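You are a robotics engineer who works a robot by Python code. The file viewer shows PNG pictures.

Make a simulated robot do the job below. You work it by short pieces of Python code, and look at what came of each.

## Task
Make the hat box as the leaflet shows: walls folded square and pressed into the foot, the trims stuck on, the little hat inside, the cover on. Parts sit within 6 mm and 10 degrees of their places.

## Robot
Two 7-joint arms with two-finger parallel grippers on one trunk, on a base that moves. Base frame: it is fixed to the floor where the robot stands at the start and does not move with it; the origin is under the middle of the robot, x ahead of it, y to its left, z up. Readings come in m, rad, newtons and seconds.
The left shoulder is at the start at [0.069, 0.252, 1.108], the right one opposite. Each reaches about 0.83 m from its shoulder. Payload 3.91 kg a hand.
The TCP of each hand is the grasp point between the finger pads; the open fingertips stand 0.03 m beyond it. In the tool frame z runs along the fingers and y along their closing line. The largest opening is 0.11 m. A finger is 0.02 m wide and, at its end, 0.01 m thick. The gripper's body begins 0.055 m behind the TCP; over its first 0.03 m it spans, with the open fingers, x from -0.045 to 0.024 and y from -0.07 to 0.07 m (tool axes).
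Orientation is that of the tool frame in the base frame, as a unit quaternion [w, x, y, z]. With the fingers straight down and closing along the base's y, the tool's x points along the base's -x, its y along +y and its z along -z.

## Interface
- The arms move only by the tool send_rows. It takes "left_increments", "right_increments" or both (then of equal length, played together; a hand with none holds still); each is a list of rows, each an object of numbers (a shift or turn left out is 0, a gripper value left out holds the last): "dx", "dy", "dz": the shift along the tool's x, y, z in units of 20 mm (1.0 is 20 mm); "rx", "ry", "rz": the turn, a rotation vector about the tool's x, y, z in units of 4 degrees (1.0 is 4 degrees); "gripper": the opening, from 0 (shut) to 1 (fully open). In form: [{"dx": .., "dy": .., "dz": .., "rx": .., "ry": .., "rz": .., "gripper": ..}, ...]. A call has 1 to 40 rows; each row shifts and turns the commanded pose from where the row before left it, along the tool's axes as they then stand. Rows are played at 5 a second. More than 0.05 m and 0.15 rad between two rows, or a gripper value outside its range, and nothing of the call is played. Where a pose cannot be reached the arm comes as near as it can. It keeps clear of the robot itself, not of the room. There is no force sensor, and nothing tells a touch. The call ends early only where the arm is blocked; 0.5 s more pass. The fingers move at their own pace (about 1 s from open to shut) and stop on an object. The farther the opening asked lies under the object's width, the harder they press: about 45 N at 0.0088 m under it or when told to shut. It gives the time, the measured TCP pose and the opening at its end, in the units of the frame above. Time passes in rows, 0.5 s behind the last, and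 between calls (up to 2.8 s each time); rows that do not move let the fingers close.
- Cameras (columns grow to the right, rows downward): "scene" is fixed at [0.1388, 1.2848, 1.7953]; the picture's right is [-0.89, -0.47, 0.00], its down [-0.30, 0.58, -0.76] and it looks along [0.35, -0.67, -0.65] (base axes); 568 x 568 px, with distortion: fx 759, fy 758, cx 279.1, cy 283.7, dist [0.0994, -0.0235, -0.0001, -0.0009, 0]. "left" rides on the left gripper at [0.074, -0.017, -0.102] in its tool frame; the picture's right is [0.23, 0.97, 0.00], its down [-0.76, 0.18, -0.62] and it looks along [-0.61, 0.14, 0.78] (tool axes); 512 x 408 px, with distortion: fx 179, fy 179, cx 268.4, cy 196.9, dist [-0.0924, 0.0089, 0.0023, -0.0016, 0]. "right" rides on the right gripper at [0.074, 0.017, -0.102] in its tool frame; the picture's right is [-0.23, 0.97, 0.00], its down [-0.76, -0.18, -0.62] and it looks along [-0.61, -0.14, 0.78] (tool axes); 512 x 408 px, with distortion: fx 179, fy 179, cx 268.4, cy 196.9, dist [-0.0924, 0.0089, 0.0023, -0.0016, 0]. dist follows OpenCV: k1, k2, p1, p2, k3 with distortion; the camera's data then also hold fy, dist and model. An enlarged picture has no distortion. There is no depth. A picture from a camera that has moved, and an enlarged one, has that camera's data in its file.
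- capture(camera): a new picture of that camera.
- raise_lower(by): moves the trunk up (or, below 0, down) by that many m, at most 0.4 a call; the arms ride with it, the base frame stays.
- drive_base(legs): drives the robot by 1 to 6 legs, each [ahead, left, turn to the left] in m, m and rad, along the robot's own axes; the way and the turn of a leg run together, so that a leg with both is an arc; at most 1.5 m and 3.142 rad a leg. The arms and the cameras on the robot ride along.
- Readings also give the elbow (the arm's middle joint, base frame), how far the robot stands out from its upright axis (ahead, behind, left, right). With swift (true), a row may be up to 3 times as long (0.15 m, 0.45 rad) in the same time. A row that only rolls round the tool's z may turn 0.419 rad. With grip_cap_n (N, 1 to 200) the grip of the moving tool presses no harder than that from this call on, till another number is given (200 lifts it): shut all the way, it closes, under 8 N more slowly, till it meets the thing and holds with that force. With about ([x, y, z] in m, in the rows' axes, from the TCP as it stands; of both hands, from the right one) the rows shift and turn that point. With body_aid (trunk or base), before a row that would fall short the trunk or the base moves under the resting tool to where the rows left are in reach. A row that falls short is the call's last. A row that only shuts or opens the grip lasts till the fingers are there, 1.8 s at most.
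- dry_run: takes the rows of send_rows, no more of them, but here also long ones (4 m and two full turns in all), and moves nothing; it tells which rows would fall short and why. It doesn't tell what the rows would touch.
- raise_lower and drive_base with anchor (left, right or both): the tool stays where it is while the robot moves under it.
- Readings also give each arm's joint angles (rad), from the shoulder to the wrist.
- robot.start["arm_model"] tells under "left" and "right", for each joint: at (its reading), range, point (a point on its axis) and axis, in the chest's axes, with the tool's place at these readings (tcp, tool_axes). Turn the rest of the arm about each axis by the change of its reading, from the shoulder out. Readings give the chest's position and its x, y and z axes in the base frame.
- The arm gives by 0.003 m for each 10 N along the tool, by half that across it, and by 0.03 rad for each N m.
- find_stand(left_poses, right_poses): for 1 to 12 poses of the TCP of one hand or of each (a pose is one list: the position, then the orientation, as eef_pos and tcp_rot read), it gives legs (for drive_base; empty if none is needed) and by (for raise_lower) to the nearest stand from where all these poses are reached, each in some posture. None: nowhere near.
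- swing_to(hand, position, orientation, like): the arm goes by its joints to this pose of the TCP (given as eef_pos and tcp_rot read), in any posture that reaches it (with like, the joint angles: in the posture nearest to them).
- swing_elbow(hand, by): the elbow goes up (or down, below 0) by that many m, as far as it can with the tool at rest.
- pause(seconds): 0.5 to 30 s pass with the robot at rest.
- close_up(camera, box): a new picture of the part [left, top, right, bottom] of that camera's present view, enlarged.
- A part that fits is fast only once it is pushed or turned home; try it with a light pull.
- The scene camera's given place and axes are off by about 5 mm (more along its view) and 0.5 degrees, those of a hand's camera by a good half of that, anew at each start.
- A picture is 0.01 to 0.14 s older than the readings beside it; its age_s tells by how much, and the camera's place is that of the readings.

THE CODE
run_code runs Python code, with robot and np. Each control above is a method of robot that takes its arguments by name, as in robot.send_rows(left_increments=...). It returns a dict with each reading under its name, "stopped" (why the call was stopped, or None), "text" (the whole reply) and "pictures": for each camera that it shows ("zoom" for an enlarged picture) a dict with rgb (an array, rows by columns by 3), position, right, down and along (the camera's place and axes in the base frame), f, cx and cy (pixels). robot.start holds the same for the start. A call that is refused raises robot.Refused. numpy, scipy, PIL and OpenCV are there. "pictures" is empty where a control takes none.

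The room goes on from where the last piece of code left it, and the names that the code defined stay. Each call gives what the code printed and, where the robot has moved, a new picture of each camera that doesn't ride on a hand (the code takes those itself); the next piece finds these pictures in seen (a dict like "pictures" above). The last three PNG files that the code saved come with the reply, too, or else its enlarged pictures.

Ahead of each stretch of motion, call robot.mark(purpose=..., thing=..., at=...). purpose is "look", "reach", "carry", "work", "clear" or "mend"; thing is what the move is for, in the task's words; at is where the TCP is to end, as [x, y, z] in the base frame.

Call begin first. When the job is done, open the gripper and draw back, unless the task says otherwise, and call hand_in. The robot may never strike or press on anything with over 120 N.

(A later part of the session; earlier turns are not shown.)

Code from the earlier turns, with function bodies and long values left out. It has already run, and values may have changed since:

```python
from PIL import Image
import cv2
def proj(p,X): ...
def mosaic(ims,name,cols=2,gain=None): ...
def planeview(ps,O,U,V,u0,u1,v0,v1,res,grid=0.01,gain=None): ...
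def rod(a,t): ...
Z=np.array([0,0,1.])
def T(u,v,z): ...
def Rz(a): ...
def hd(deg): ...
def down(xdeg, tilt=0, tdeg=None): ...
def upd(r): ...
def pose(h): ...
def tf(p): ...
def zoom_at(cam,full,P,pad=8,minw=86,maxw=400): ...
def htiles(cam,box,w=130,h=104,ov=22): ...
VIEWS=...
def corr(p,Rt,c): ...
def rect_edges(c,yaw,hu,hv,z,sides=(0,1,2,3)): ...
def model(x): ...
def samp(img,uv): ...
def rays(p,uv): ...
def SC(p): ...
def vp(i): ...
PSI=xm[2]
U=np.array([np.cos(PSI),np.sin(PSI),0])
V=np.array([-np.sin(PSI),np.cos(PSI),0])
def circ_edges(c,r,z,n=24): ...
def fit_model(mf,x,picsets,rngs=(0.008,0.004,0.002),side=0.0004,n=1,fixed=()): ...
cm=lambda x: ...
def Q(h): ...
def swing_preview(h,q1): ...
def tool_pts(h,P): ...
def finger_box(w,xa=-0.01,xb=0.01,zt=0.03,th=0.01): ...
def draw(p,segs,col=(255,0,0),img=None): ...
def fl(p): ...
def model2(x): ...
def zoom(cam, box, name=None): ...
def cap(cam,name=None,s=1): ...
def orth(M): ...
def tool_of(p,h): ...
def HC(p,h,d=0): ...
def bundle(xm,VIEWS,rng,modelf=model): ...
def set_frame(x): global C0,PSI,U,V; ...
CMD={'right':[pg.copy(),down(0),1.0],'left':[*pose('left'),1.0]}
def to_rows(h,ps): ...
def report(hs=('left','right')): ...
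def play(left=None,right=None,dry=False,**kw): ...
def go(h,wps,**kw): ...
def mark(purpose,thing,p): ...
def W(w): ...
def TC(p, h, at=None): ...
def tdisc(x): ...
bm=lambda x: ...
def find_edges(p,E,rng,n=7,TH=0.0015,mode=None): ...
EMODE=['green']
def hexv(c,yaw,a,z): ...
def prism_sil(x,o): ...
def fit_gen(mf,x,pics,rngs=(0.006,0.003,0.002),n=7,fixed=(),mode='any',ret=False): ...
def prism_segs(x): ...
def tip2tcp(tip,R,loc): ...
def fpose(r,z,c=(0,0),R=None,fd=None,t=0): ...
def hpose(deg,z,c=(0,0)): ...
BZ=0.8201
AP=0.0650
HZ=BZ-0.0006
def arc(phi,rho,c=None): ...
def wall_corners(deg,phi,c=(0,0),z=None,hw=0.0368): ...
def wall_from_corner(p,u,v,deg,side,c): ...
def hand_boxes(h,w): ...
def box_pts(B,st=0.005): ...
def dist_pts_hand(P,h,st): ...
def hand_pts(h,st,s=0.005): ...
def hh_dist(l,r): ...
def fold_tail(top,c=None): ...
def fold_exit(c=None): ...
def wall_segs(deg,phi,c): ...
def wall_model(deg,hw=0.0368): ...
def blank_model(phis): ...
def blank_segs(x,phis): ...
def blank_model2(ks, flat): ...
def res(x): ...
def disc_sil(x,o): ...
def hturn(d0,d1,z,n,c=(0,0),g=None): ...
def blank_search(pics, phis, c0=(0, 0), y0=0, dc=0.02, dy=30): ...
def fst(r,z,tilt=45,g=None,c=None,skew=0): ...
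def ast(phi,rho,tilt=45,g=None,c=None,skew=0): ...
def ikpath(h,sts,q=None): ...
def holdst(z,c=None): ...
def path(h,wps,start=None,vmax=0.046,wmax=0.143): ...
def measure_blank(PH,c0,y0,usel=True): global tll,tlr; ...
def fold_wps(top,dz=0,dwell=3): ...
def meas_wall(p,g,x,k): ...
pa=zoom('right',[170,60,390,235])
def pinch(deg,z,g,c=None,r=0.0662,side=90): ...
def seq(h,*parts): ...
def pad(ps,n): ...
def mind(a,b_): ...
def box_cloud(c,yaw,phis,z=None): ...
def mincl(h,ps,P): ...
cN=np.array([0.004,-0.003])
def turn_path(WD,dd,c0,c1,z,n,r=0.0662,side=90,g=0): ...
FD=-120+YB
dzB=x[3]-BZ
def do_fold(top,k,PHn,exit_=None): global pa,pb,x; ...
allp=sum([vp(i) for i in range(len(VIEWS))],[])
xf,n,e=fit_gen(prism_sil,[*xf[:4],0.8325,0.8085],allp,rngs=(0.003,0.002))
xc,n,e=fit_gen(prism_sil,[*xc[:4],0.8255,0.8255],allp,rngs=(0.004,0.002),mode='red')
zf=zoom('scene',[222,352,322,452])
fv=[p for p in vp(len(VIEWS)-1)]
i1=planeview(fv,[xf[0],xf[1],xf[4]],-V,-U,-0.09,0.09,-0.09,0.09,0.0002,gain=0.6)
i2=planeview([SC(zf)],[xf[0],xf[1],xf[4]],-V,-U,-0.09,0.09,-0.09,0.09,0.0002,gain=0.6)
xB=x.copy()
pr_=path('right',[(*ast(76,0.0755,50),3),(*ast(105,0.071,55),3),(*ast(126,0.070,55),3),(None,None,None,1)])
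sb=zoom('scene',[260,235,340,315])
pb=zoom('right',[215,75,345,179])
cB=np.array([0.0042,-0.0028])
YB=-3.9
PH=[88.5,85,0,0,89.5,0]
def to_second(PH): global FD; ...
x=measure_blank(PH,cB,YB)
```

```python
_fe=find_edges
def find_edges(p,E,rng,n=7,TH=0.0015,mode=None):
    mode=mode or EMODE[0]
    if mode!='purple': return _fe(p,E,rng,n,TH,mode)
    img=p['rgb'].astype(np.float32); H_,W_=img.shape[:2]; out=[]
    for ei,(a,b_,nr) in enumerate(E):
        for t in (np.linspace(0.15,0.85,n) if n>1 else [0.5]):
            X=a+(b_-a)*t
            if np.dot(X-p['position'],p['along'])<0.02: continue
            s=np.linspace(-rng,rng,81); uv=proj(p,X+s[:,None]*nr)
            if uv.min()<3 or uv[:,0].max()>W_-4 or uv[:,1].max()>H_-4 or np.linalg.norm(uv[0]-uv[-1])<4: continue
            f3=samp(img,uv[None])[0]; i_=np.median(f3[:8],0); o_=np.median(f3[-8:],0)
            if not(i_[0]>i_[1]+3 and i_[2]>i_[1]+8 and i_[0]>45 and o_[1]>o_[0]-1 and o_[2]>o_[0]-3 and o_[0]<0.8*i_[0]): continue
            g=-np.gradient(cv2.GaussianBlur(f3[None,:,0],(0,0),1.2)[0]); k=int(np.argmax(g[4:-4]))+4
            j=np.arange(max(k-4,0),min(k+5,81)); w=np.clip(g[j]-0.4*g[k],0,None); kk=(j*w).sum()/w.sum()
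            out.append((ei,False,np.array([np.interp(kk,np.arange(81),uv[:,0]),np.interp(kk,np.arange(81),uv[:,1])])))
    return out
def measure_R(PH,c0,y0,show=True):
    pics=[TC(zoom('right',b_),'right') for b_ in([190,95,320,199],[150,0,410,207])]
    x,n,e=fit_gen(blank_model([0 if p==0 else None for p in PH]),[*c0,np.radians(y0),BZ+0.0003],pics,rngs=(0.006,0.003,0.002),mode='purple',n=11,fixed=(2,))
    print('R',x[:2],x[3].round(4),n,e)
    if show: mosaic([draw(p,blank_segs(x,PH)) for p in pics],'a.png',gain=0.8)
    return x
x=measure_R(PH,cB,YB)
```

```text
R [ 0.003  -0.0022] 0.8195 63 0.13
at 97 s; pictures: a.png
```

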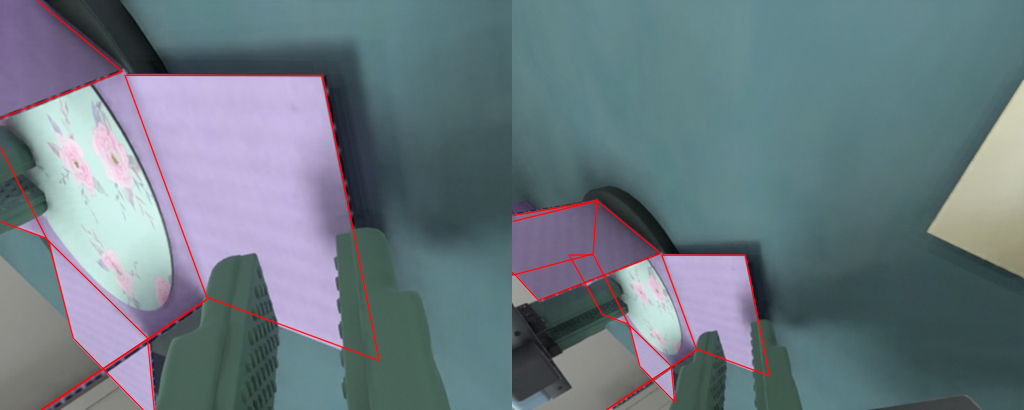

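```python
def do_fold2(top,k,PHn):
    global x,pa,pb
    pr_=path('right',fold_wps(top,dzB*0.7,dwell=1)+[(*ast(104,0.072,55),3),(*ast(80,0.074,53),3),(*ast(104,0.072,55),3),(*ast(top,0.070,55),3),(None,None,None,1)])
    mark('work','wall',pr_[-1][0]); print(len(pr_))
    r=play(right=pr_)
    pa=zoom('right',[170,60,390,235])
    mark('clear','wall',fst(0.11,0.893,47)[0])
    r=go('right',fold_exit())
    pb=zoom('right',[190,65,350,193])
    o=fit_gen(wall_model(60*k+YB),[np.radians(89),cB[0],cB[1],HZ,0],[TC(pb,'right')],rngs=(0.006,0.004,0.002),fixed=(1,2,3,4)); print('rest',np.degrees(o[0][0]),o[1:])
    mosaic([draw(HC(pa,'right'),wall_segs(FD,126,cB)),draw(TC(pb,'right'),blank_segs(xB,PHn))],'a.png',gain=0.8)
cB=x[:2].copy(); xB=x.copy(); dzB=x[3]-BZ; PH=[88.5,85,0,0,89.5,90]
do_fold2(125,5,PH)
```

```text
38
t 104.8
right at [ 0.0235 -0.0437  0.9007] err mm [ 1.7 -3.1  1.5] rot err deg [-0.02  0.15  0.01] grip 0.0157 q [ 1.77  0.48 -1.38  1.26 -0.9   1.3   0.15]
t 107.0
right at [ 0.0583 -0.1147  0.9167] err mm [ 0.5 -0.5 -0.9] rot err deg [-0.1   0.09  0.02] grip 0.0157 q [ 1.85  0.54 -1.39  1.14 -0.95  1.46  0.09]
rest 87.67090776737375 (17, 1.01)
at 107 s; pictures: scene, a.png
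```

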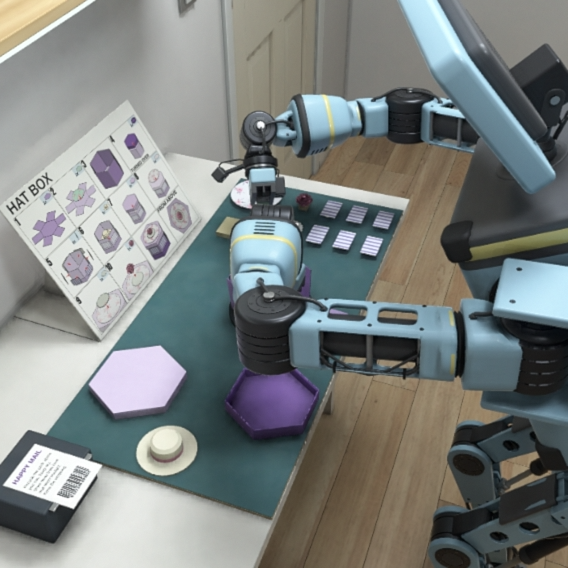

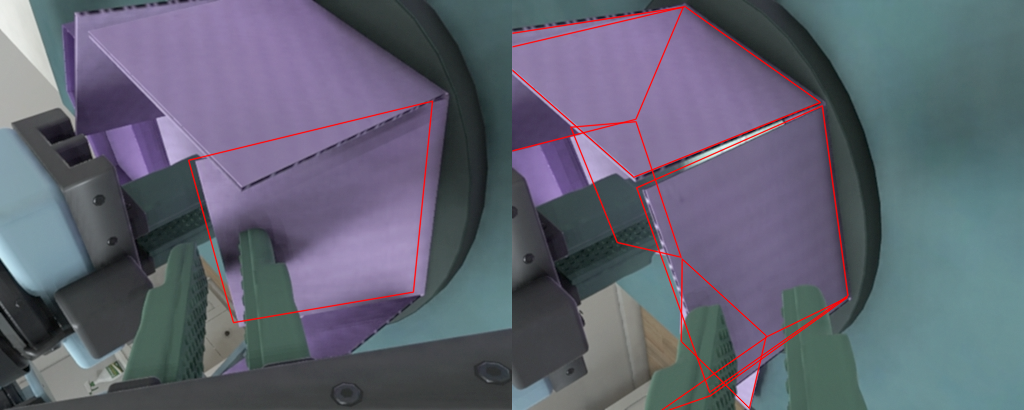

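```python
cB=np.array([0.0035,-0.0032]); YB=-4.0; PH=[88.5,85,0,0,89.5,88.5]
def bent(WD,a,c,z=0.907,side=-90,g=0):
    p,R,gg=pinch(WD,z,g,c,0.0655,side); o=T(c[0],c[1],HZ)+hd(WD)*AP; M=rod(np.cross(hd(WD),Z),np.radians(a))
    return (o+M@(p-o),M@R,gg)
for WD in (56,176):
    sts=[bent(WD,a,cB) for a in(0,18,35)]; print(WD,tf(sts[-1][0]),sts[-1][1][:,2]@hd(WD))
    for o in ikpath('left',sts,q=np.array([2.0,0.2,-1.7,1.4,-1.6,1.4,0.7 if WD<100 else 2.4])): print('  ',*o)
    ph=list(PH); ph[1]=0
    P=np.vstack([box_cloud(cB,WD-60,[90,-90,0,0,90,90])]); print('clear',mincl('left',sts,P))
WD=56; P=box_cloud(cB,YB,PH)
pl_=path('left',[(CMD['left'][0]+0.014*Z,None,None,2),(T(0.0,0.02,0.93),down(45),W(0.02),7),(*pinch(WD,0.942,0.032,r=0.068,side=-90),10),(*pinch(WD,0.907,0.032,r=0.0675,side=-90),4)])
FD=-94; mid=fst(0.15,0.885); FD=-124
pr_=path('right',[(*mid,8),(*fst(0.156,0.84),9)])
print(len(pl_),len(pr_),mind(pl_,pr_),mincl('left',pl_,P),min(mincl('right',pr_,P)))
print(hh_dist(bent(56,35,cB),pr_[-1]),hh_dist(bent(176,35,cB),pr_[-1]))
```

```text
56 [0.012  0.0094 0.8915] 0.573576436351046
   0.0 0.0 0.52 5 [ 2.09  0.24 -1.66  1.37 -1.53  1.49  0.52] [-0.12  0.31  1.12] [0.04 0.05 1.1 ]
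   0.0 0.0 0.43 5 [ 2.16  0.09 -1.8   1.42 -1.68  1.58  0.73] [-0.12  0.26  1.14] [-0.01 -0.02  1.08]
   0.0 0.0 0.31 1 [ 2.18 -0.09 -1.93  1.38 -1.78  1.7   0.87] [-0.12  0.2   1.14] [-0.05 -0.08  1.05]
clear [28, 29, 4]
176 [-0.0117 -0.0021  0.8915] 0.5735764363510458
   0.0 0.0 0.05 6 [ 2.32  0.17 -1.91  1.7  -1.35  1.25  2.95] [-0.13  0.29  1.19] [-0.06  0.    1.1 ]
   0.0 0.0 0.37 6 [ 2.2   0.08 -1.87  1.31 -1.08  1.48  2.63] [-0.12  0.26  1.15] [ 0.02 -0.    1.08]
   0.0 0.0 0.21 5 [ 2.07 -0.1  -1.87  0.78 -0.93  1.79  2.36] [-0.12  0.2   1.11] [ 0.1  -0.01  1.05]
clear [28, 29, 4]
27 17 83.7 [5, 14, 22, 31, 34, 37, 41, 44, 44, 42, 38, 33, 28, 22, 17, 13, 13, 13, 14, 15, 17, 19, 19, 15, 12, 12, 12] 28
0.07495048256058448 0.11300112590199736
at 107 s; pictures: none, as the robot has not moved
```

```python
ZP=0.912
pl_=path('left',[(CMD['left'][0]+0.014*Z,None,None,2),(T(0.0,0.02,0.93),down(45),W(0.02),7),(*pinch(WD,0.942,0.032,r=0.068,side=-90),10),(*pinch(WD,ZP,0.032,r=0.0672,side=-90),4)])
mark('reach','wall',pl_[-1][0])
r=play(left=pl_,right=pr_)
pl2=zoom('left',[130,40,430,279]); pb=zoom('right',[120,20,400,243])
mosaic([draw(TC(pl2,'left'),blank_segs([*cB,np.radians(YB)],PH)),draw(TC(pb,'right'),blank_segs([*cB,np.radians(YB)],PH))],'a.png',gain=0.8)
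x,n,e=fit_gen(blank_model([None,None,0,0,None,None]),[*cB,np.radians(YB),BZ],[TC(p,'left') for p in htiles('left',[200,0,512,230],w=190,h=152)],rngs=(0.006,0.003,0.002),mode='purple',n=11); print(x,n,e)
tp=turn_path(WD,120,cB,cN,ZP,19,side=-90); play(left=tp,dry=True)
```

```text
t 113.5
left at [0.0429 0.053  0.9123] err mm [1.8 0.5 0.3] rot err deg [ 0.09 -0.14 -0.09] grip 0.0328 q [ 2.08  0.25 -1.6   1.38 -1.56  1.54  0.53]
right at [-0.0925 -0.1426  0.864 ] err mm [-1.1  1.4 -1.1] rot err deg [-0.1   0.06  0.16] grip 0.0157 q [ 1.73  1.14 -1.61  2.36 -2.23  0.69  2.01]
[ 0.005  -0.0024 -0.0638  0.8203] 42 0.05
dry: every row is in reach
at 114 s; pictures: scene, a.png
```

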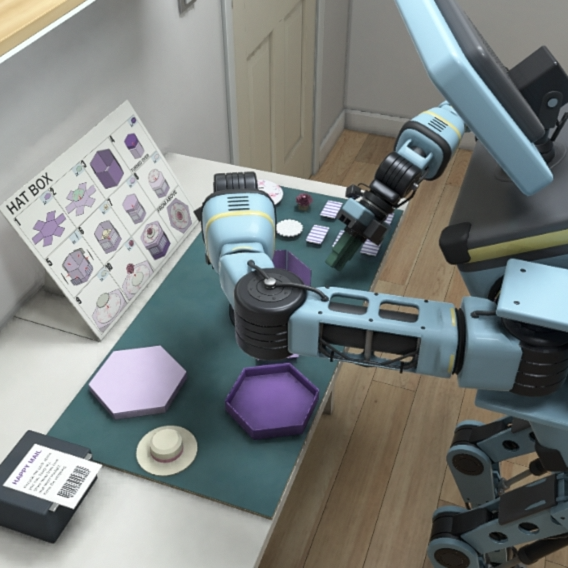

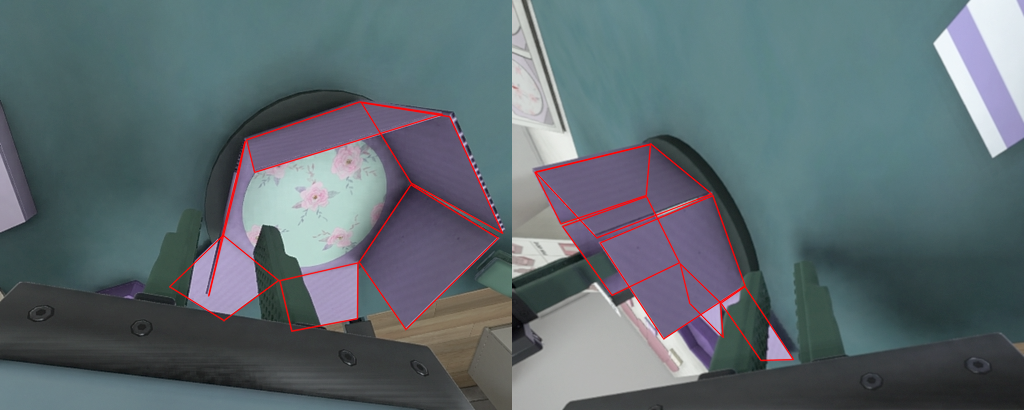

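```python
cB=np.array([0.005,-0.0024]); WD=56.3
angs=[3,9,16,23,29,33.5,35,35,32,25,17,9,3,0]
pl_=path('left',[(*pinch(WD,ZP,0,cB,0.0655,-90),2),(None,None,None,2)])+[bent(WD,a,cB,ZP) for a in angs[:8]]
mark('work','wall',pl_[-1][0])
r=play(left=pl_,grip_cap_n=200)
pa=zoom('right',[120,20,400,243]); pl2=zoom('left',[130,40,430,279])
pl_=[bent(WD,a,cB,ZP) for a in angs[8:]]+turn_path(WD,120,cB,cN,ZP,19,r=0.0655,side=-90)
mark('work','blank',pl_[-1][0])
r=play(left=pl_)
cB=cN.copy(); YB=-3.7; PH=[89.5,88.5,88.5,89,0,0]
x=measure_blank(PH,cB,YB,usel=False)
pb=zoom('right',[120,20,400,243])
mosaic([pa['rgb'],pl2['rgb'],draw(TC(pb,'right'),blank_segs(x,PH)),draw(TC(zoom('left',[130,40,430,279]),'left'),blank_segs(x,PH))],'a.png',gain=0.8)
```

```text
t 116.3
left at [0.0112 0.0078 0.8956] err mm [-0.7 -0.1  0. ] rot err deg [ 0.15  0.09 -0.11] grip 0.0003 q [ 2.16 -0.08 -1.88  1.39 -1.82  1.75  0.87]
t 121.7
left at [-0.0622  0.0008  0.9127] err mm [-0.9 -0.5  0.7] rot err deg [0.08 0.08 0.09] grip 0.0003 q [ 2.07  0.22 -1.62  1.7  -1.57  1.53  2.98]
L none
R [ 0.0038 -0.0018] -4.03 0.8206 69 0.09
at 122 s; pictures: scene, a.png
```

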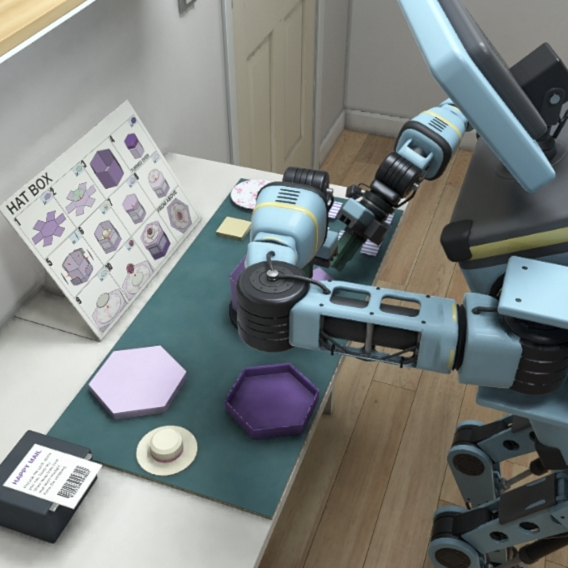

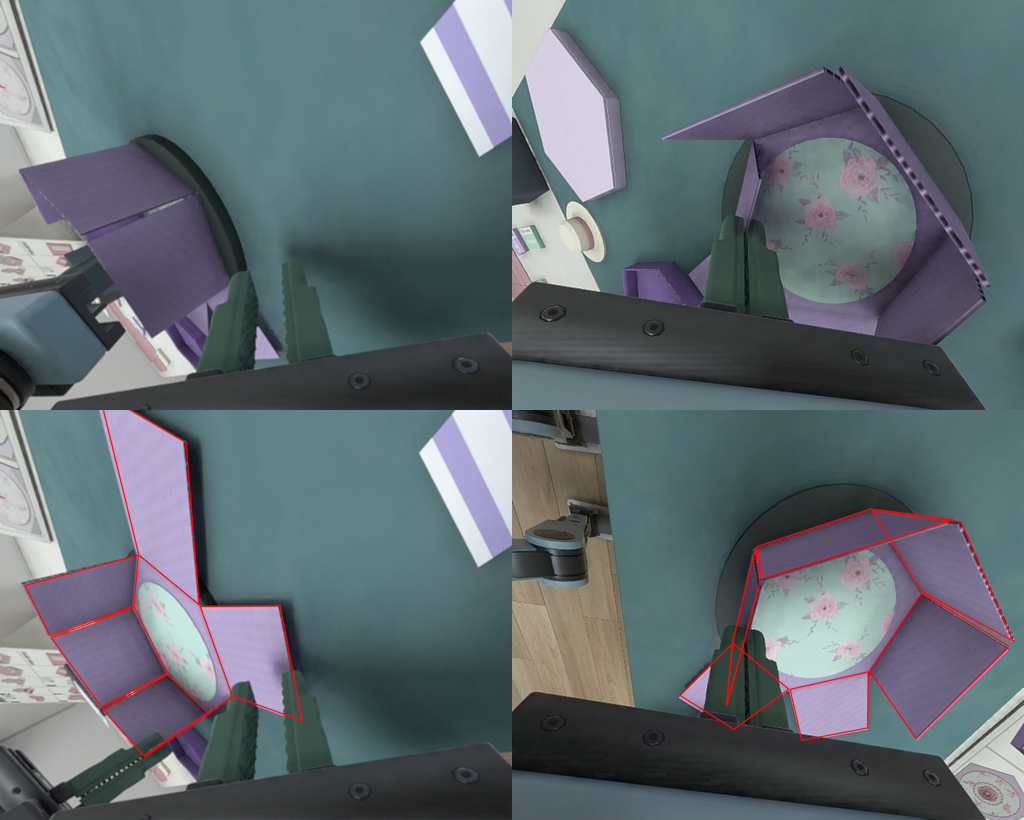

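```python
x=measure_R(PH,x[:2],-3.9,show=False)
cB=x[:2].copy(); YB=-3.9; FD=-120+YB; xB=x.copy(); dzB=x[3]-BZ
P=box_cloud(cB,YB,PH)
up=CMD['left'][0]+0.029*Z
pl_=path('left',[(None,None,W(0.026),2),(up,None,None,4),(*holdst(0.93),7),(*holdst(0.858),5),(*holdst(0.8445),3)])
cl=mincl('left',pl_,P); print(len(pl_),cl); assert min(cl[1:-3])>=5
mark('reach','blank',pl_[-1][0])
r=play(left=pl_)
PH=[89.5,88.5,88.5,89,89,0]
do_fold2(125,4,PH)
```

```text
R [ 0.0034 -0.0027] 0.8217 65 0.13
21 [5, 11, 11, 11, 15, 18, 15, 13, 18, 24, 26, 21, 17, 16, 16, 15, 15, 13, 7, 2, 0]
t 126.6
left at [0.0283 0.0315 0.8506] err mm [2.  0.2 6.1] rot err deg [-0.29 -0.18 -0.24] grip 0.0119 q [ 1.96  0.21 -1.65  1.36 -1.66  1.45  2.14]
38
t 134.3
right at [-0.0221 -0.0405  0.8996] err mm [-1.6 -2.3  0.4] rot err deg [0.04 0.15 0.01] grip 0.0157 q [ 1.71  0.8  -1.5   2.13 -2.37  0.67  2.17]
t 137.0
right at [-0.0644 -0.1051  0.917 ] err mm [ 1.8  1.  -0.6] rot err deg [ 0.31 -0.1   0.07] grip 0.0157 q [ 1.81  1.01 -1.53  2.31 -2.14  0.76  2.06]
rest 84.5457341581802 (16, 0.22)
at 137 s; pictures: scene, a.png
```

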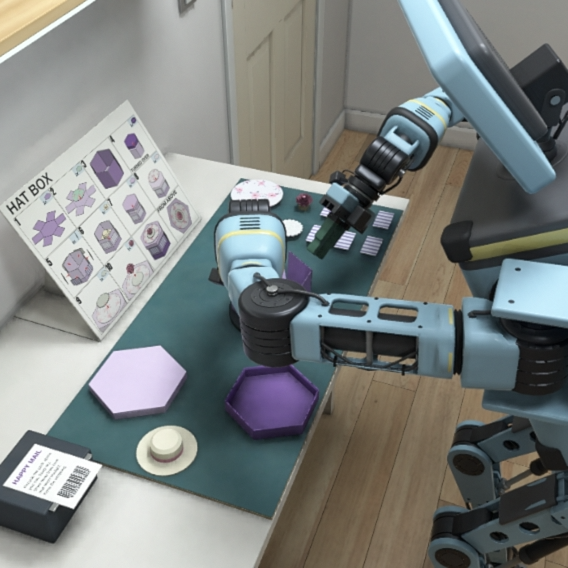

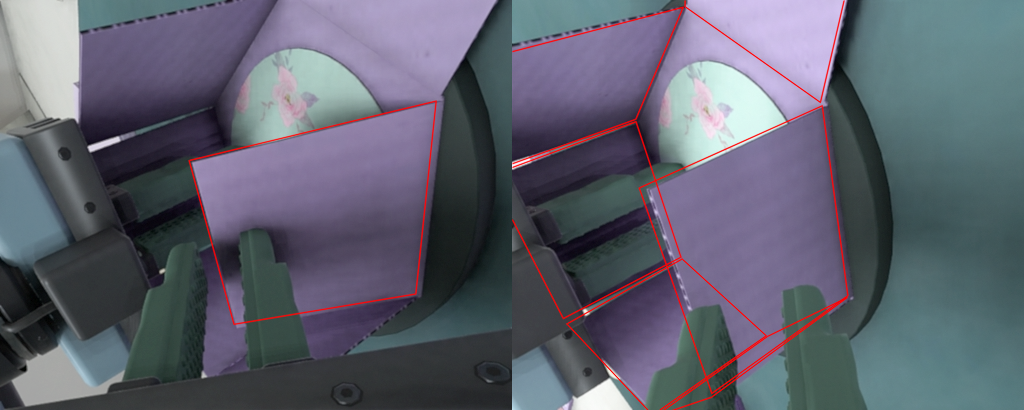

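```python
sb=zoom('scene',[260,235,340,315]); pb=zoom('right',[215,75,345,179]); pc=zoom('right',[150,0,410,207])
xx,n,e=fit_gen(blank_model([None]*5+[0]),[*cB,np.radians(YB),BZ+0.0003],[TC(pc,'right')]+[TC(p,'right') for p in htiles('right',[230,0,370,130],w=100,h=80)],rngs=(0.006,0.003,0.002),mode='purple',n=11,fixed=(2,)); print(xx,n,e)
print(meas_wall(SC(sb),86,xx,4),meas_wall(TC(pb,'right'),86,xx,4))
mosaic([cv2.resize(i,None,fx=1.5,fy=1.5,interpolation=cv2.INTER_CUBIC) for i in(draw(TC(pb,'right'),blank_segs(xx,[89.5,88.5,88.5,89,89.5,0])),draw(SC(sb),wall_segs(-120+YB,89.5,xx[:2])))],'a.png',gain=0.7)
```

```text
Traceback (most recent call last):
  File "code66", line 2, in <module>
    xx,n,e=fit_gen(blank_model([None]*5+[0]),[*cB,np.radians(YB),BZ+0.0003],[TC(pc,'right')]+[TC(p,'right') for p in htiles('right',[230,0,370,130],w=100,h=80)],rngs=(0.006,0.003,0.002),mode='purple',n=11,fixed=(2,)); print(xx,n,e)
           ~~~~~~~^^^^^^^^^^^^^^^^^^^^^^^^^^^^^^^^^^^^^^^^^^^^^^^^^^^^^^^^^^^^^^^^^^^^^^^^^^^^^^^^^^^^^^^^^^^^^^^^^^^^^^^^^^^^^^^^^^^^^^^^^^^^^^^^^^^^^^^^^^^^^^^^^^^^^^^^^^^^^^^^^^^^^^^^^^^^^^^^^^^^^^^^^^^^^^^^^^^^^^
  File "code28", line 23, in fit_gen
    s=least_squares(res,x[fr],loss='cauchy',x_scale=1e-3); x[fr]=s.x
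  File "code28", line 22, in res
    return np.concatenate(out)
           ~~~~~~~~~~~~~~^^^^^
ValueError: need at least one array to concatenate
at 137 s; pictures: 401_zoom.png, 402_zoom.png, 403_zoom.png
```

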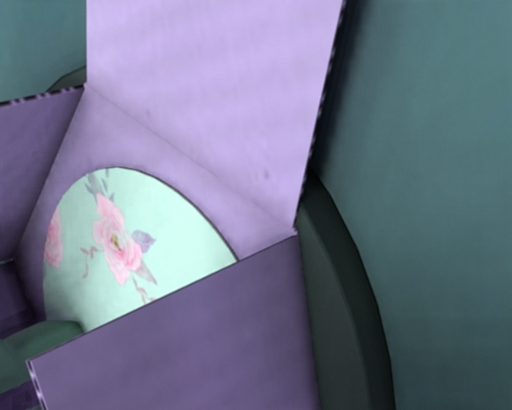

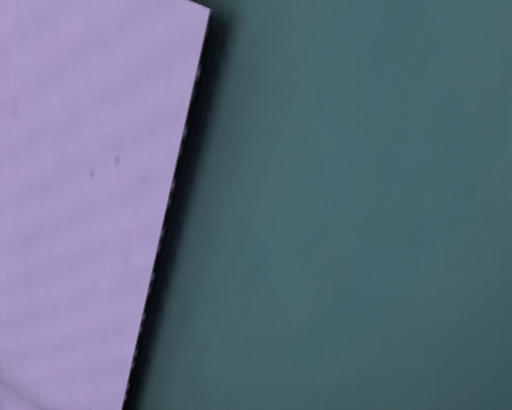

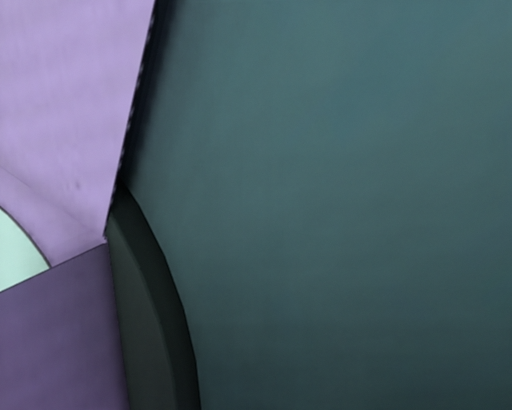

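```python
xx=np.array([0.004,-0.003,np.radians(YB),BZ])
print(meas_wall(SC(sb),86,xx,4))
# hinge line and top edge fitted together in the hand camera
def wall4(deg):
    def mf(x,o):
        w=wall_corners(deg,np.degrees(x[0]),x[1]*np.array([np.cos(np.radians(deg)),np.sin(np.radians(deg))])+x[2]*np.array([-np.sin(np.radians(deg)),np.cos(np.radians(deg))]),x[3]); c=np.mean(w,0)
        return [(w[i],w[(i+1)%4],((w[i]+w[(i+1)%4])/2-c)/np.linalg.norm((w[i]+w[(i+1)%4])/2-c)) for i in range(4)]
    return mf
i1=draw(TC(pb,'right'),wall_segs(-120+YB,85,xx[:2]),(255,255,0),draw(TC(pb,'right'),wall_segs(-120+YB,89.5,xx[:2])))
i2=draw(SC(sb),wall_segs(-120+YB,85,xx[:2]),(255,255,0),draw(SC(sb),wall_segs(-120+YB,89.5,xx[:2])))
mosaic([cv2.resize(i,None,fx=1.5,fy=1.5,interpolation=cv2.INTER_CUBIC) for i in(i1,i2)],'a.png',gain=0.7)
```

```text
(np.float64(86.2), 20, 0.33)
at 137 s; pictures: a.png
```

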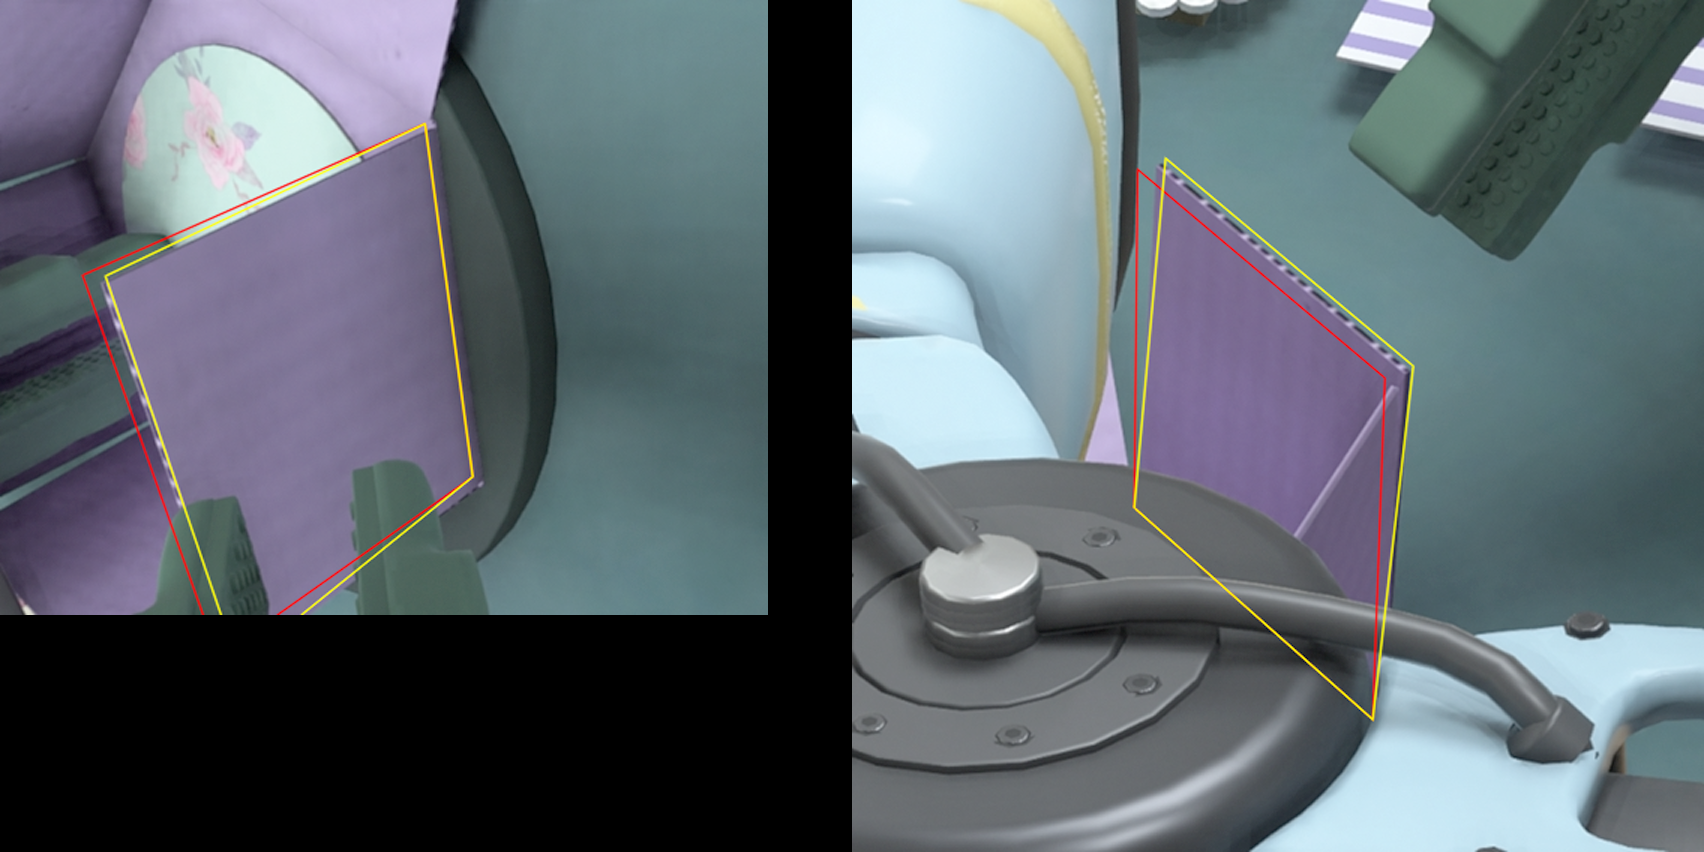

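```python
cB=np.array([0.003,-0.0035])
pr_=path('right',[(*ast(78,0.0755,50),3),(*ast(105,0.071,55),3),(*ast(125,0.070,55),3),(None,None,None,1)])
mark('work','wall',pr_[-1][0])
r=play(right=pr_)
mark('clear','wall',fst(0.11,0.893,47)[0])
r=go('right',fold_exit())
sb=zoom('scene',[260,235,340,315]); print(meas_wall(SC(sb),89,xx,4))
i2=draw(SC(sb),wall_segs(-120+YB,85,xx[:2]),(255,255,0),draw(SC(sb),wall_segs(-120+YB,89.5,xx[:2])))
cB=np.array([0.0035,-0.003]); PH=[89.5,88.5,88.5,89,89.5,0]
r=to_second(PH)
x=measure_R(PH,cB,YB)
Image.fromarray(i2).save('b.png')
```

```text
t 139.2
right at [-0.0211 -0.0408  0.8998] err mm [-0.2 -1.8  0.6] rot err deg [-0.   -0.25 -0.03] grip 0.0157 q [ 1.7   0.8  -1.49  2.13 -2.34  0.67  2.15]
t 141.2
right at [-0.0656 -0.1054  0.9181] err mm [0.9 1.5 0.5] rot err deg [-0.02  0.06 -0.03] grip 0.0157 q [ 1.81  1.01 -1.53  2.32 -2.15  0.78  2.06]
(np.float64(89.7), 16, 0.23)
12 14 90.8 [5, 11, 11, 11, 11, 8, 5, 4, 3, 3, 3, 0] 19
t 144.5
left at [-0.0153  0.0347  0.8499] err mm [-0.7  0.9  5.4] rot err deg [ 0.24  0.1  -0.25] grip 0.0119 q [ 1.97  0.26 -1.66  1.56 -1.66  1.46  2.89]
right at [ 0.0771 -0.1539  0.8613] err mm [-0.7  0.7  0.2] rot err deg [-0.36 -0.24 -0.06] grip 0.0157 q [ 1.82  0.5  -1.45  0.94 -0.96  1.49 -0.1 ]
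R [ 0.0035 -0.003 ] 0.821 42 0.13
at 144 s; pictures: scene, a.png, b.png
```

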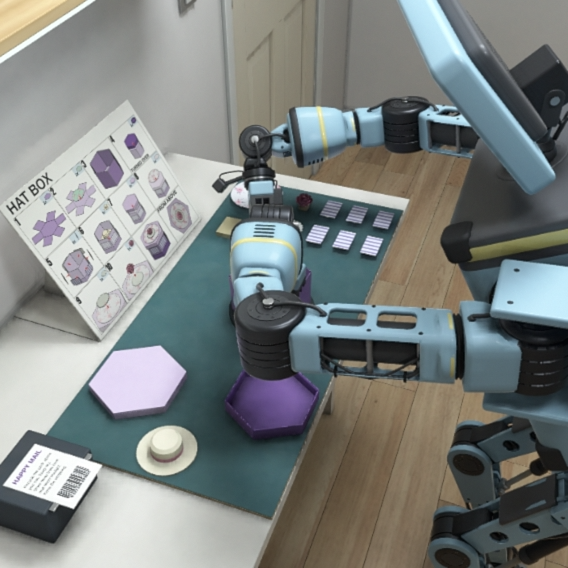

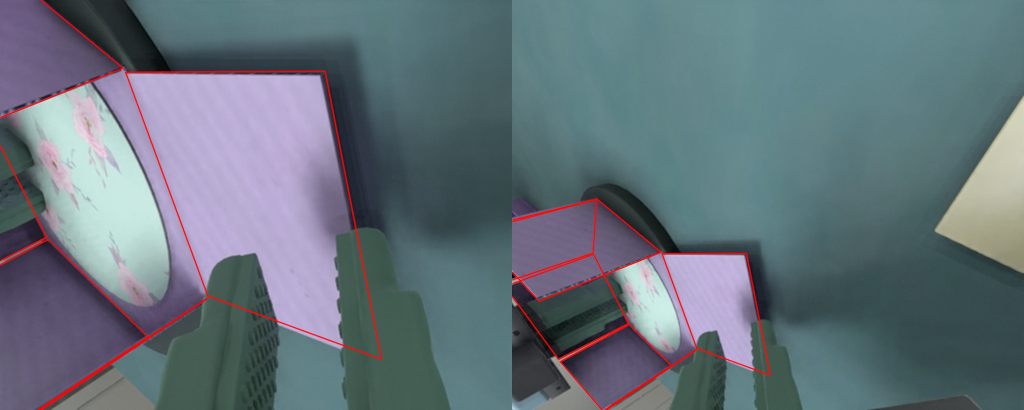

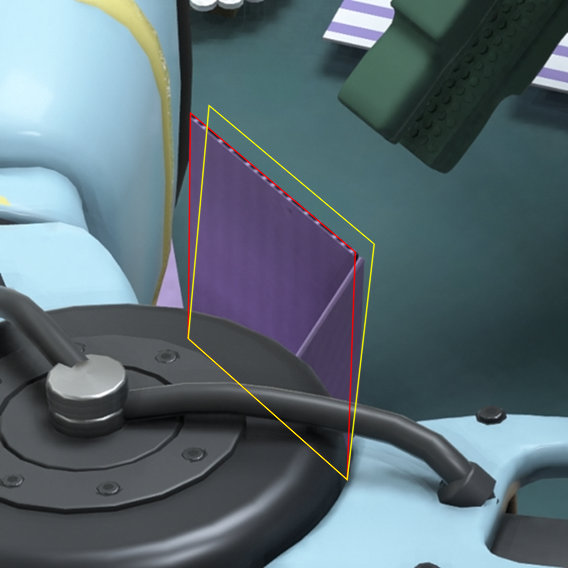

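```python
cB=np.array([0.0031,-0.0024]); dzB=0; xB=np.array([*cB,np.radians(YB),BZ])
pr_=path('right',fold_wps(125,0,dwell=3)+[(*ast(104,0.072,55),2),(*ast(77,0.0745,53),3),(None,None,None,1),(*ast(104,0.072,55),3),(*ast(125,0.070,55),3),(None,None,None,1)])
print(len(pr_)); mark('work','wall',pr_[-1][0])
r=play(right=pr_)
mark('clear','wall',fst(0.11,0.893,47)[0])
r=go('right',fold_exit())
PH=[89.5,88.5,88.5,89,89.7,89.5]
pb=zoom('right',[190,65,350,193]); pl2=zoom('left',[100,20,420,275])
mosaic([cv2.resize(i,None,fx=1.5,fy=1.5,interpolation=cv2.INTER_CUBIC) for i in(draw(TC(pb,'right'),blank_segs(xB,PH)),draw(HC(pl2,'left'),blank_segs(xB,PH)),pb['rgb'],pl2['rgb'])],'a.png',gain=0.7)
```

```text
40
t 152.6
right at [ 0.0226 -0.042   0.9025] err mm [ 0.7 -1.1  3.3] rot err deg [-0.31  0.15 -0.08] grip 0.0155 q [ 1.78  0.48 -1.4   1.26 -0.88  1.29  0.14]
t 154.6
right at [ 0.0584 -0.1145  0.9172] err mm [ 0.4 -0.1 -0.4] rot err deg [0.19 0.08 0.11] grip 0.0157 q [ 1.89  0.54 -1.44  1.14 -0.91  1.44  0.07]
at 155 s; pictures: scene, a.png
```

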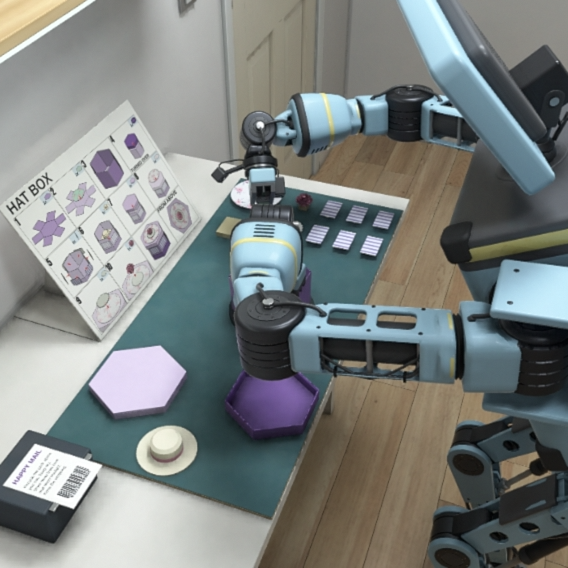

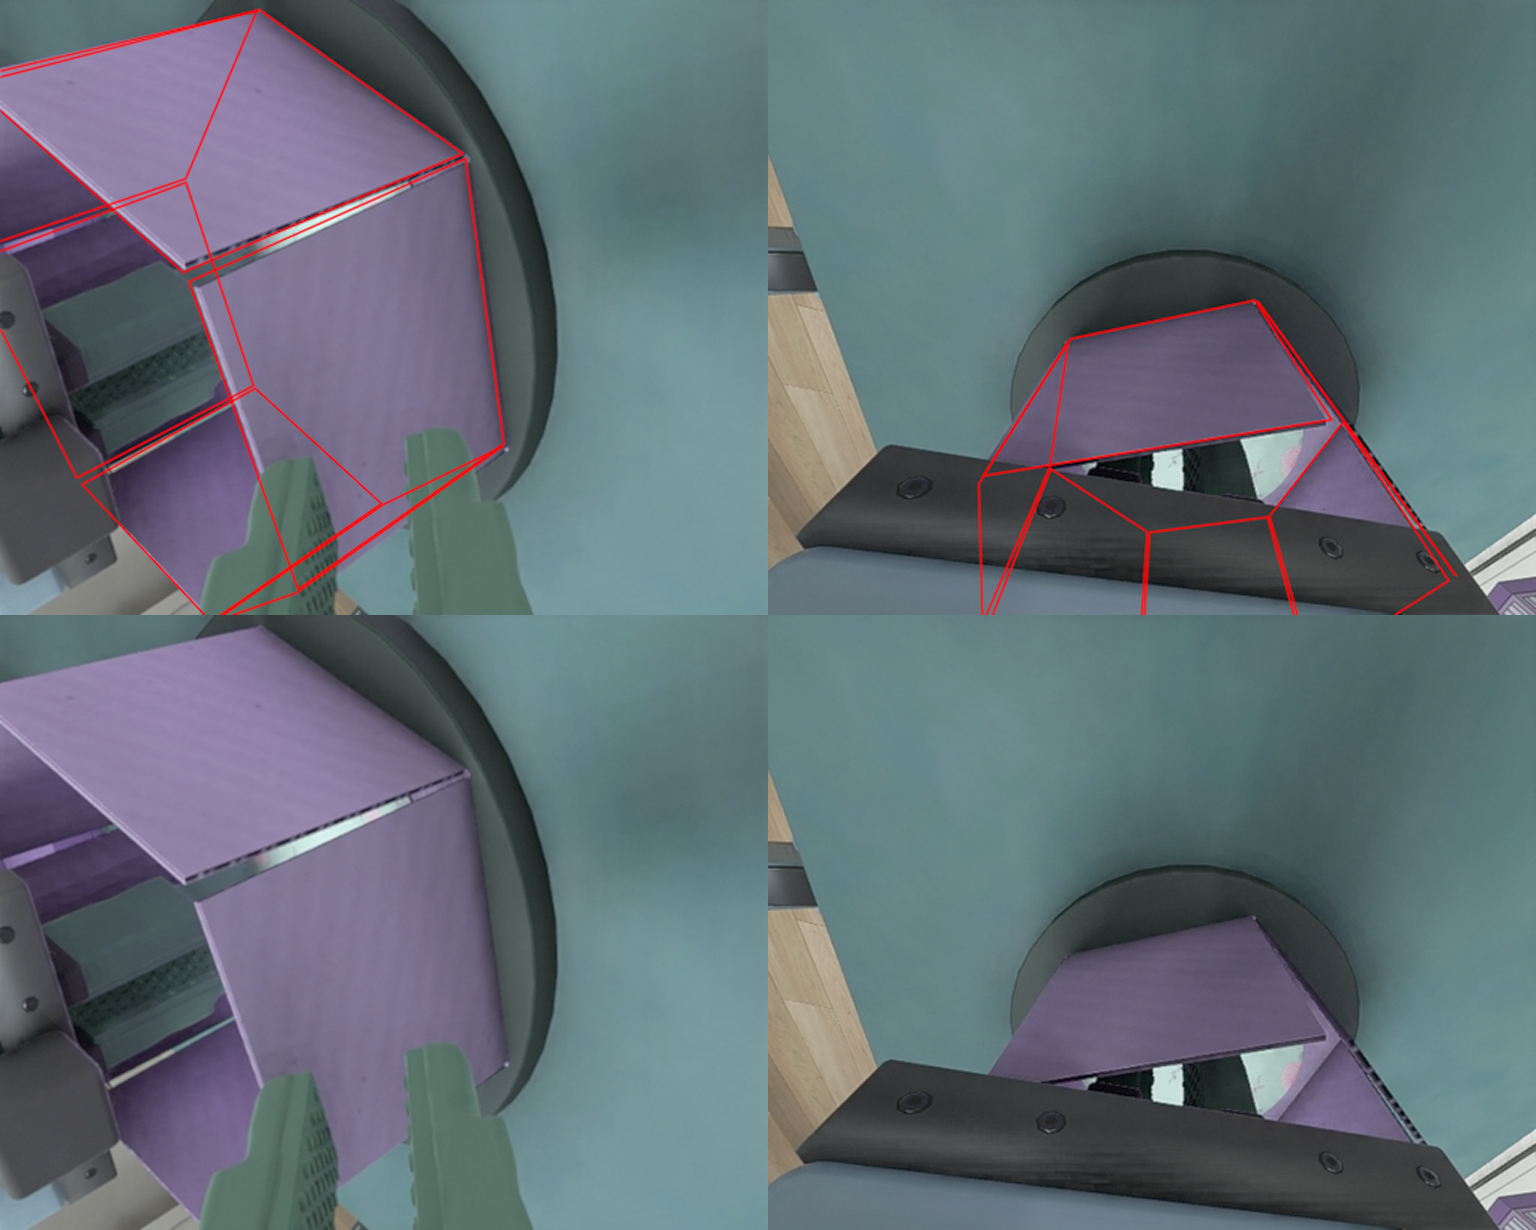

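```python
cB=np.array([0.0033,-0.0025]); YB=-3.9
cF=tf(np.r_[xf[:2],0])[:2]; YF=np.degrees(xf[2]-PSI); print(cF,YF)
def duo(c,yaw,dz,g=0,r=0.0658):
    return pinch(120+yaw,0.907+dz,g,np.array(c),r,-90),pinch(-60+yaw,0.907+dz,g,np.array(c),r,90)
P=box_cloud(cB,YB,PH)
l1,r1=duo(cB,YB,0.036,0.028); l2_,r2=duo(cB,YB,0,0.028)
pl_=path('left',[(CMD['left'][0]+0.02*Z-0.004*hd(116),None,None,3),(T(cB[0],cB[1],0.935)+hd(116)*0.04,down(60),None,6),(*l1,7),(None,None,None,1),(*l2_,4)])
pr_=path('right',[(*fst(0.12,0.92,30,0.024),6),(*r1,11),(*r2,4)])
print(len(pl_),len(pr_),mind(pl_,pr_)); print(mincl('left',pl_,P)); print(mincl('right',pr_,P))
sts=[duo(cB,YB,0),duo((cB+cF)/2,YB,0.035),duo(cF,YF,0.03),duo(cF,YF,-0.012)]
for k,h_ in enumerate(('left','right')):
    for o in ikpath(h_,[s[k] for s in sts],q=np.array([2.0,0.2,-1.7,1.4,-1.6,1.4,1.7])): print(h_,*o)
play(left=pl_+path('left',[(*sts[1][0],5),(*sts[2][0],5),(*sts[3][0],3)],start=pl_[-1]),right=pad(pr_,len(pl_))+path('right',[(*sts[1][1],5),(*sts[2][1],5),(*sts[3][1],3)],start=pr_[-1]),dry=True)
```

```text
[-0.0839  0.2186] -1.3271963827174396
21 21 15.6
[3, 7, 11, 12, 11, 11, 11, 10, 12, 12, 12, 13, 14, 16, 19, 20, 20, 16, 13, 13, 13]
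[30, 33, 37, 41, 44, 45, 43, 40, 36, 31, 28, 24, 22, 21, 21, 21, 21, 17, 14, 14, 14]
left 0.0 0.0 0.52 5 [ 2.11  0.35 -1.66  1.68 -1.55  1.49  1.79] [-0.13  0.35  1.12] [-0.03  0.06  1.1 ]
left 0.0 0.0 0.47 5 [ 2.18  0.71 -1.64  2.02 -1.5   1.53  1.75] [-0.18  0.45  1.14] [-0.07  0.17  1.13]
left 0.0 0.0 0.28 3 [ 2.19  1.09 -1.66  2.23 -1.52  1.55  1.63] [-0.27  0.54  1.13] [-0.12  0.28  1.13]
left 0.0 0.0 0.28 3 [ 2.1   1.09 -1.71  2.23 -1.63  1.48  1.64] [-0.27  0.54  1.12] [-0.12  0.28  1.08]
right 0.0 0.0 0.52 5 [ 2.1   0.35 -1.66  1.48 -1.54  1.49  0.68] [-0.12 -0.33  1.12] [ 0.03 -0.06  1.1 ]
right 0.0 0.0 0.47 5 [ 2.15  0.09 -1.62  1.41 -1.49  1.54  0.87] [-0.11 -0.24  1.14] [-0.01  0.05  1.13]
right 0.0 0.0 0.17 1 [ 2.14 -0.23 -1.62  1.18 -1.48  1.54  0.91] [-0.13 -0.14  1.13] [-0.05  0.16  1.13]
right 0.0 0.0 0.17 1 [ 2.08 -0.23 -1.67  1.17 -1.53  1.48  0.91] [-0.13 -0.14  1.11] [-0.05  0.16  1.09]
dry: every row is in reach
at 155 s; pictures: scene
```

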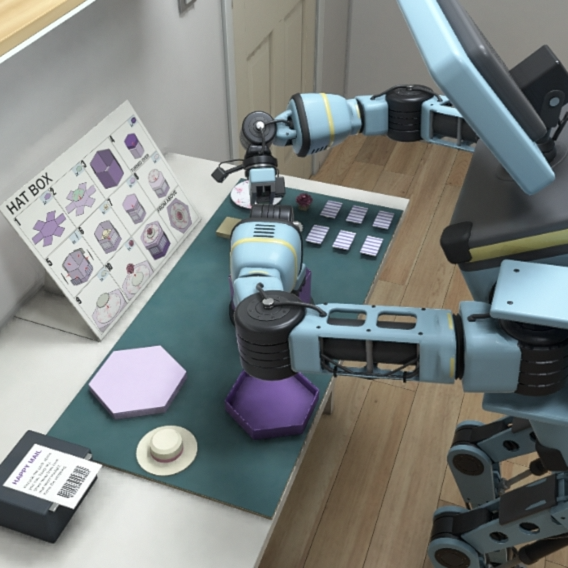

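```python
mark('reach','box',pl_[-1][0])
r=play(left=pl_,right=pr_)
pb=zoom('right',[110,20,420,267]); pl2=zoom('left',[110,20,420,267])
xB=np.array([*cB,np.radians(YB),BZ])
mosaic([cv2.resize(i,None,fx=1.5,fy=1.5,interpolation=cv2.INTER_CUBIC) for i in(draw(TC(pl2,'left'),blank_segs(xB,PH)),draw(TC(pb,'right'),blank_segs(xB,PH)),pl2['rgb'],pb['rgb'])],'a.png',gain=0.7)
```

```text
t 160.0
left at [-0.0258  0.0554  0.9061] err mm [-0.2 -1.2 -0.9] rot err deg [-0.11 -0.03  0.17] grip 0.028 q [ 2.04  0.35 -1.6   1.69 -1.6   1.54  1.78]
right at [ 0.0327 -0.061   0.9081] err mm [0.4 0.6 1.1] rot err deg [ 0.29 -0.15  0.06] grip 0.0274 q [ 2.15  0.34 -1.76  1.48 -1.47  1.42  0.68]
at 160 s; pictures: scene, a.png
```

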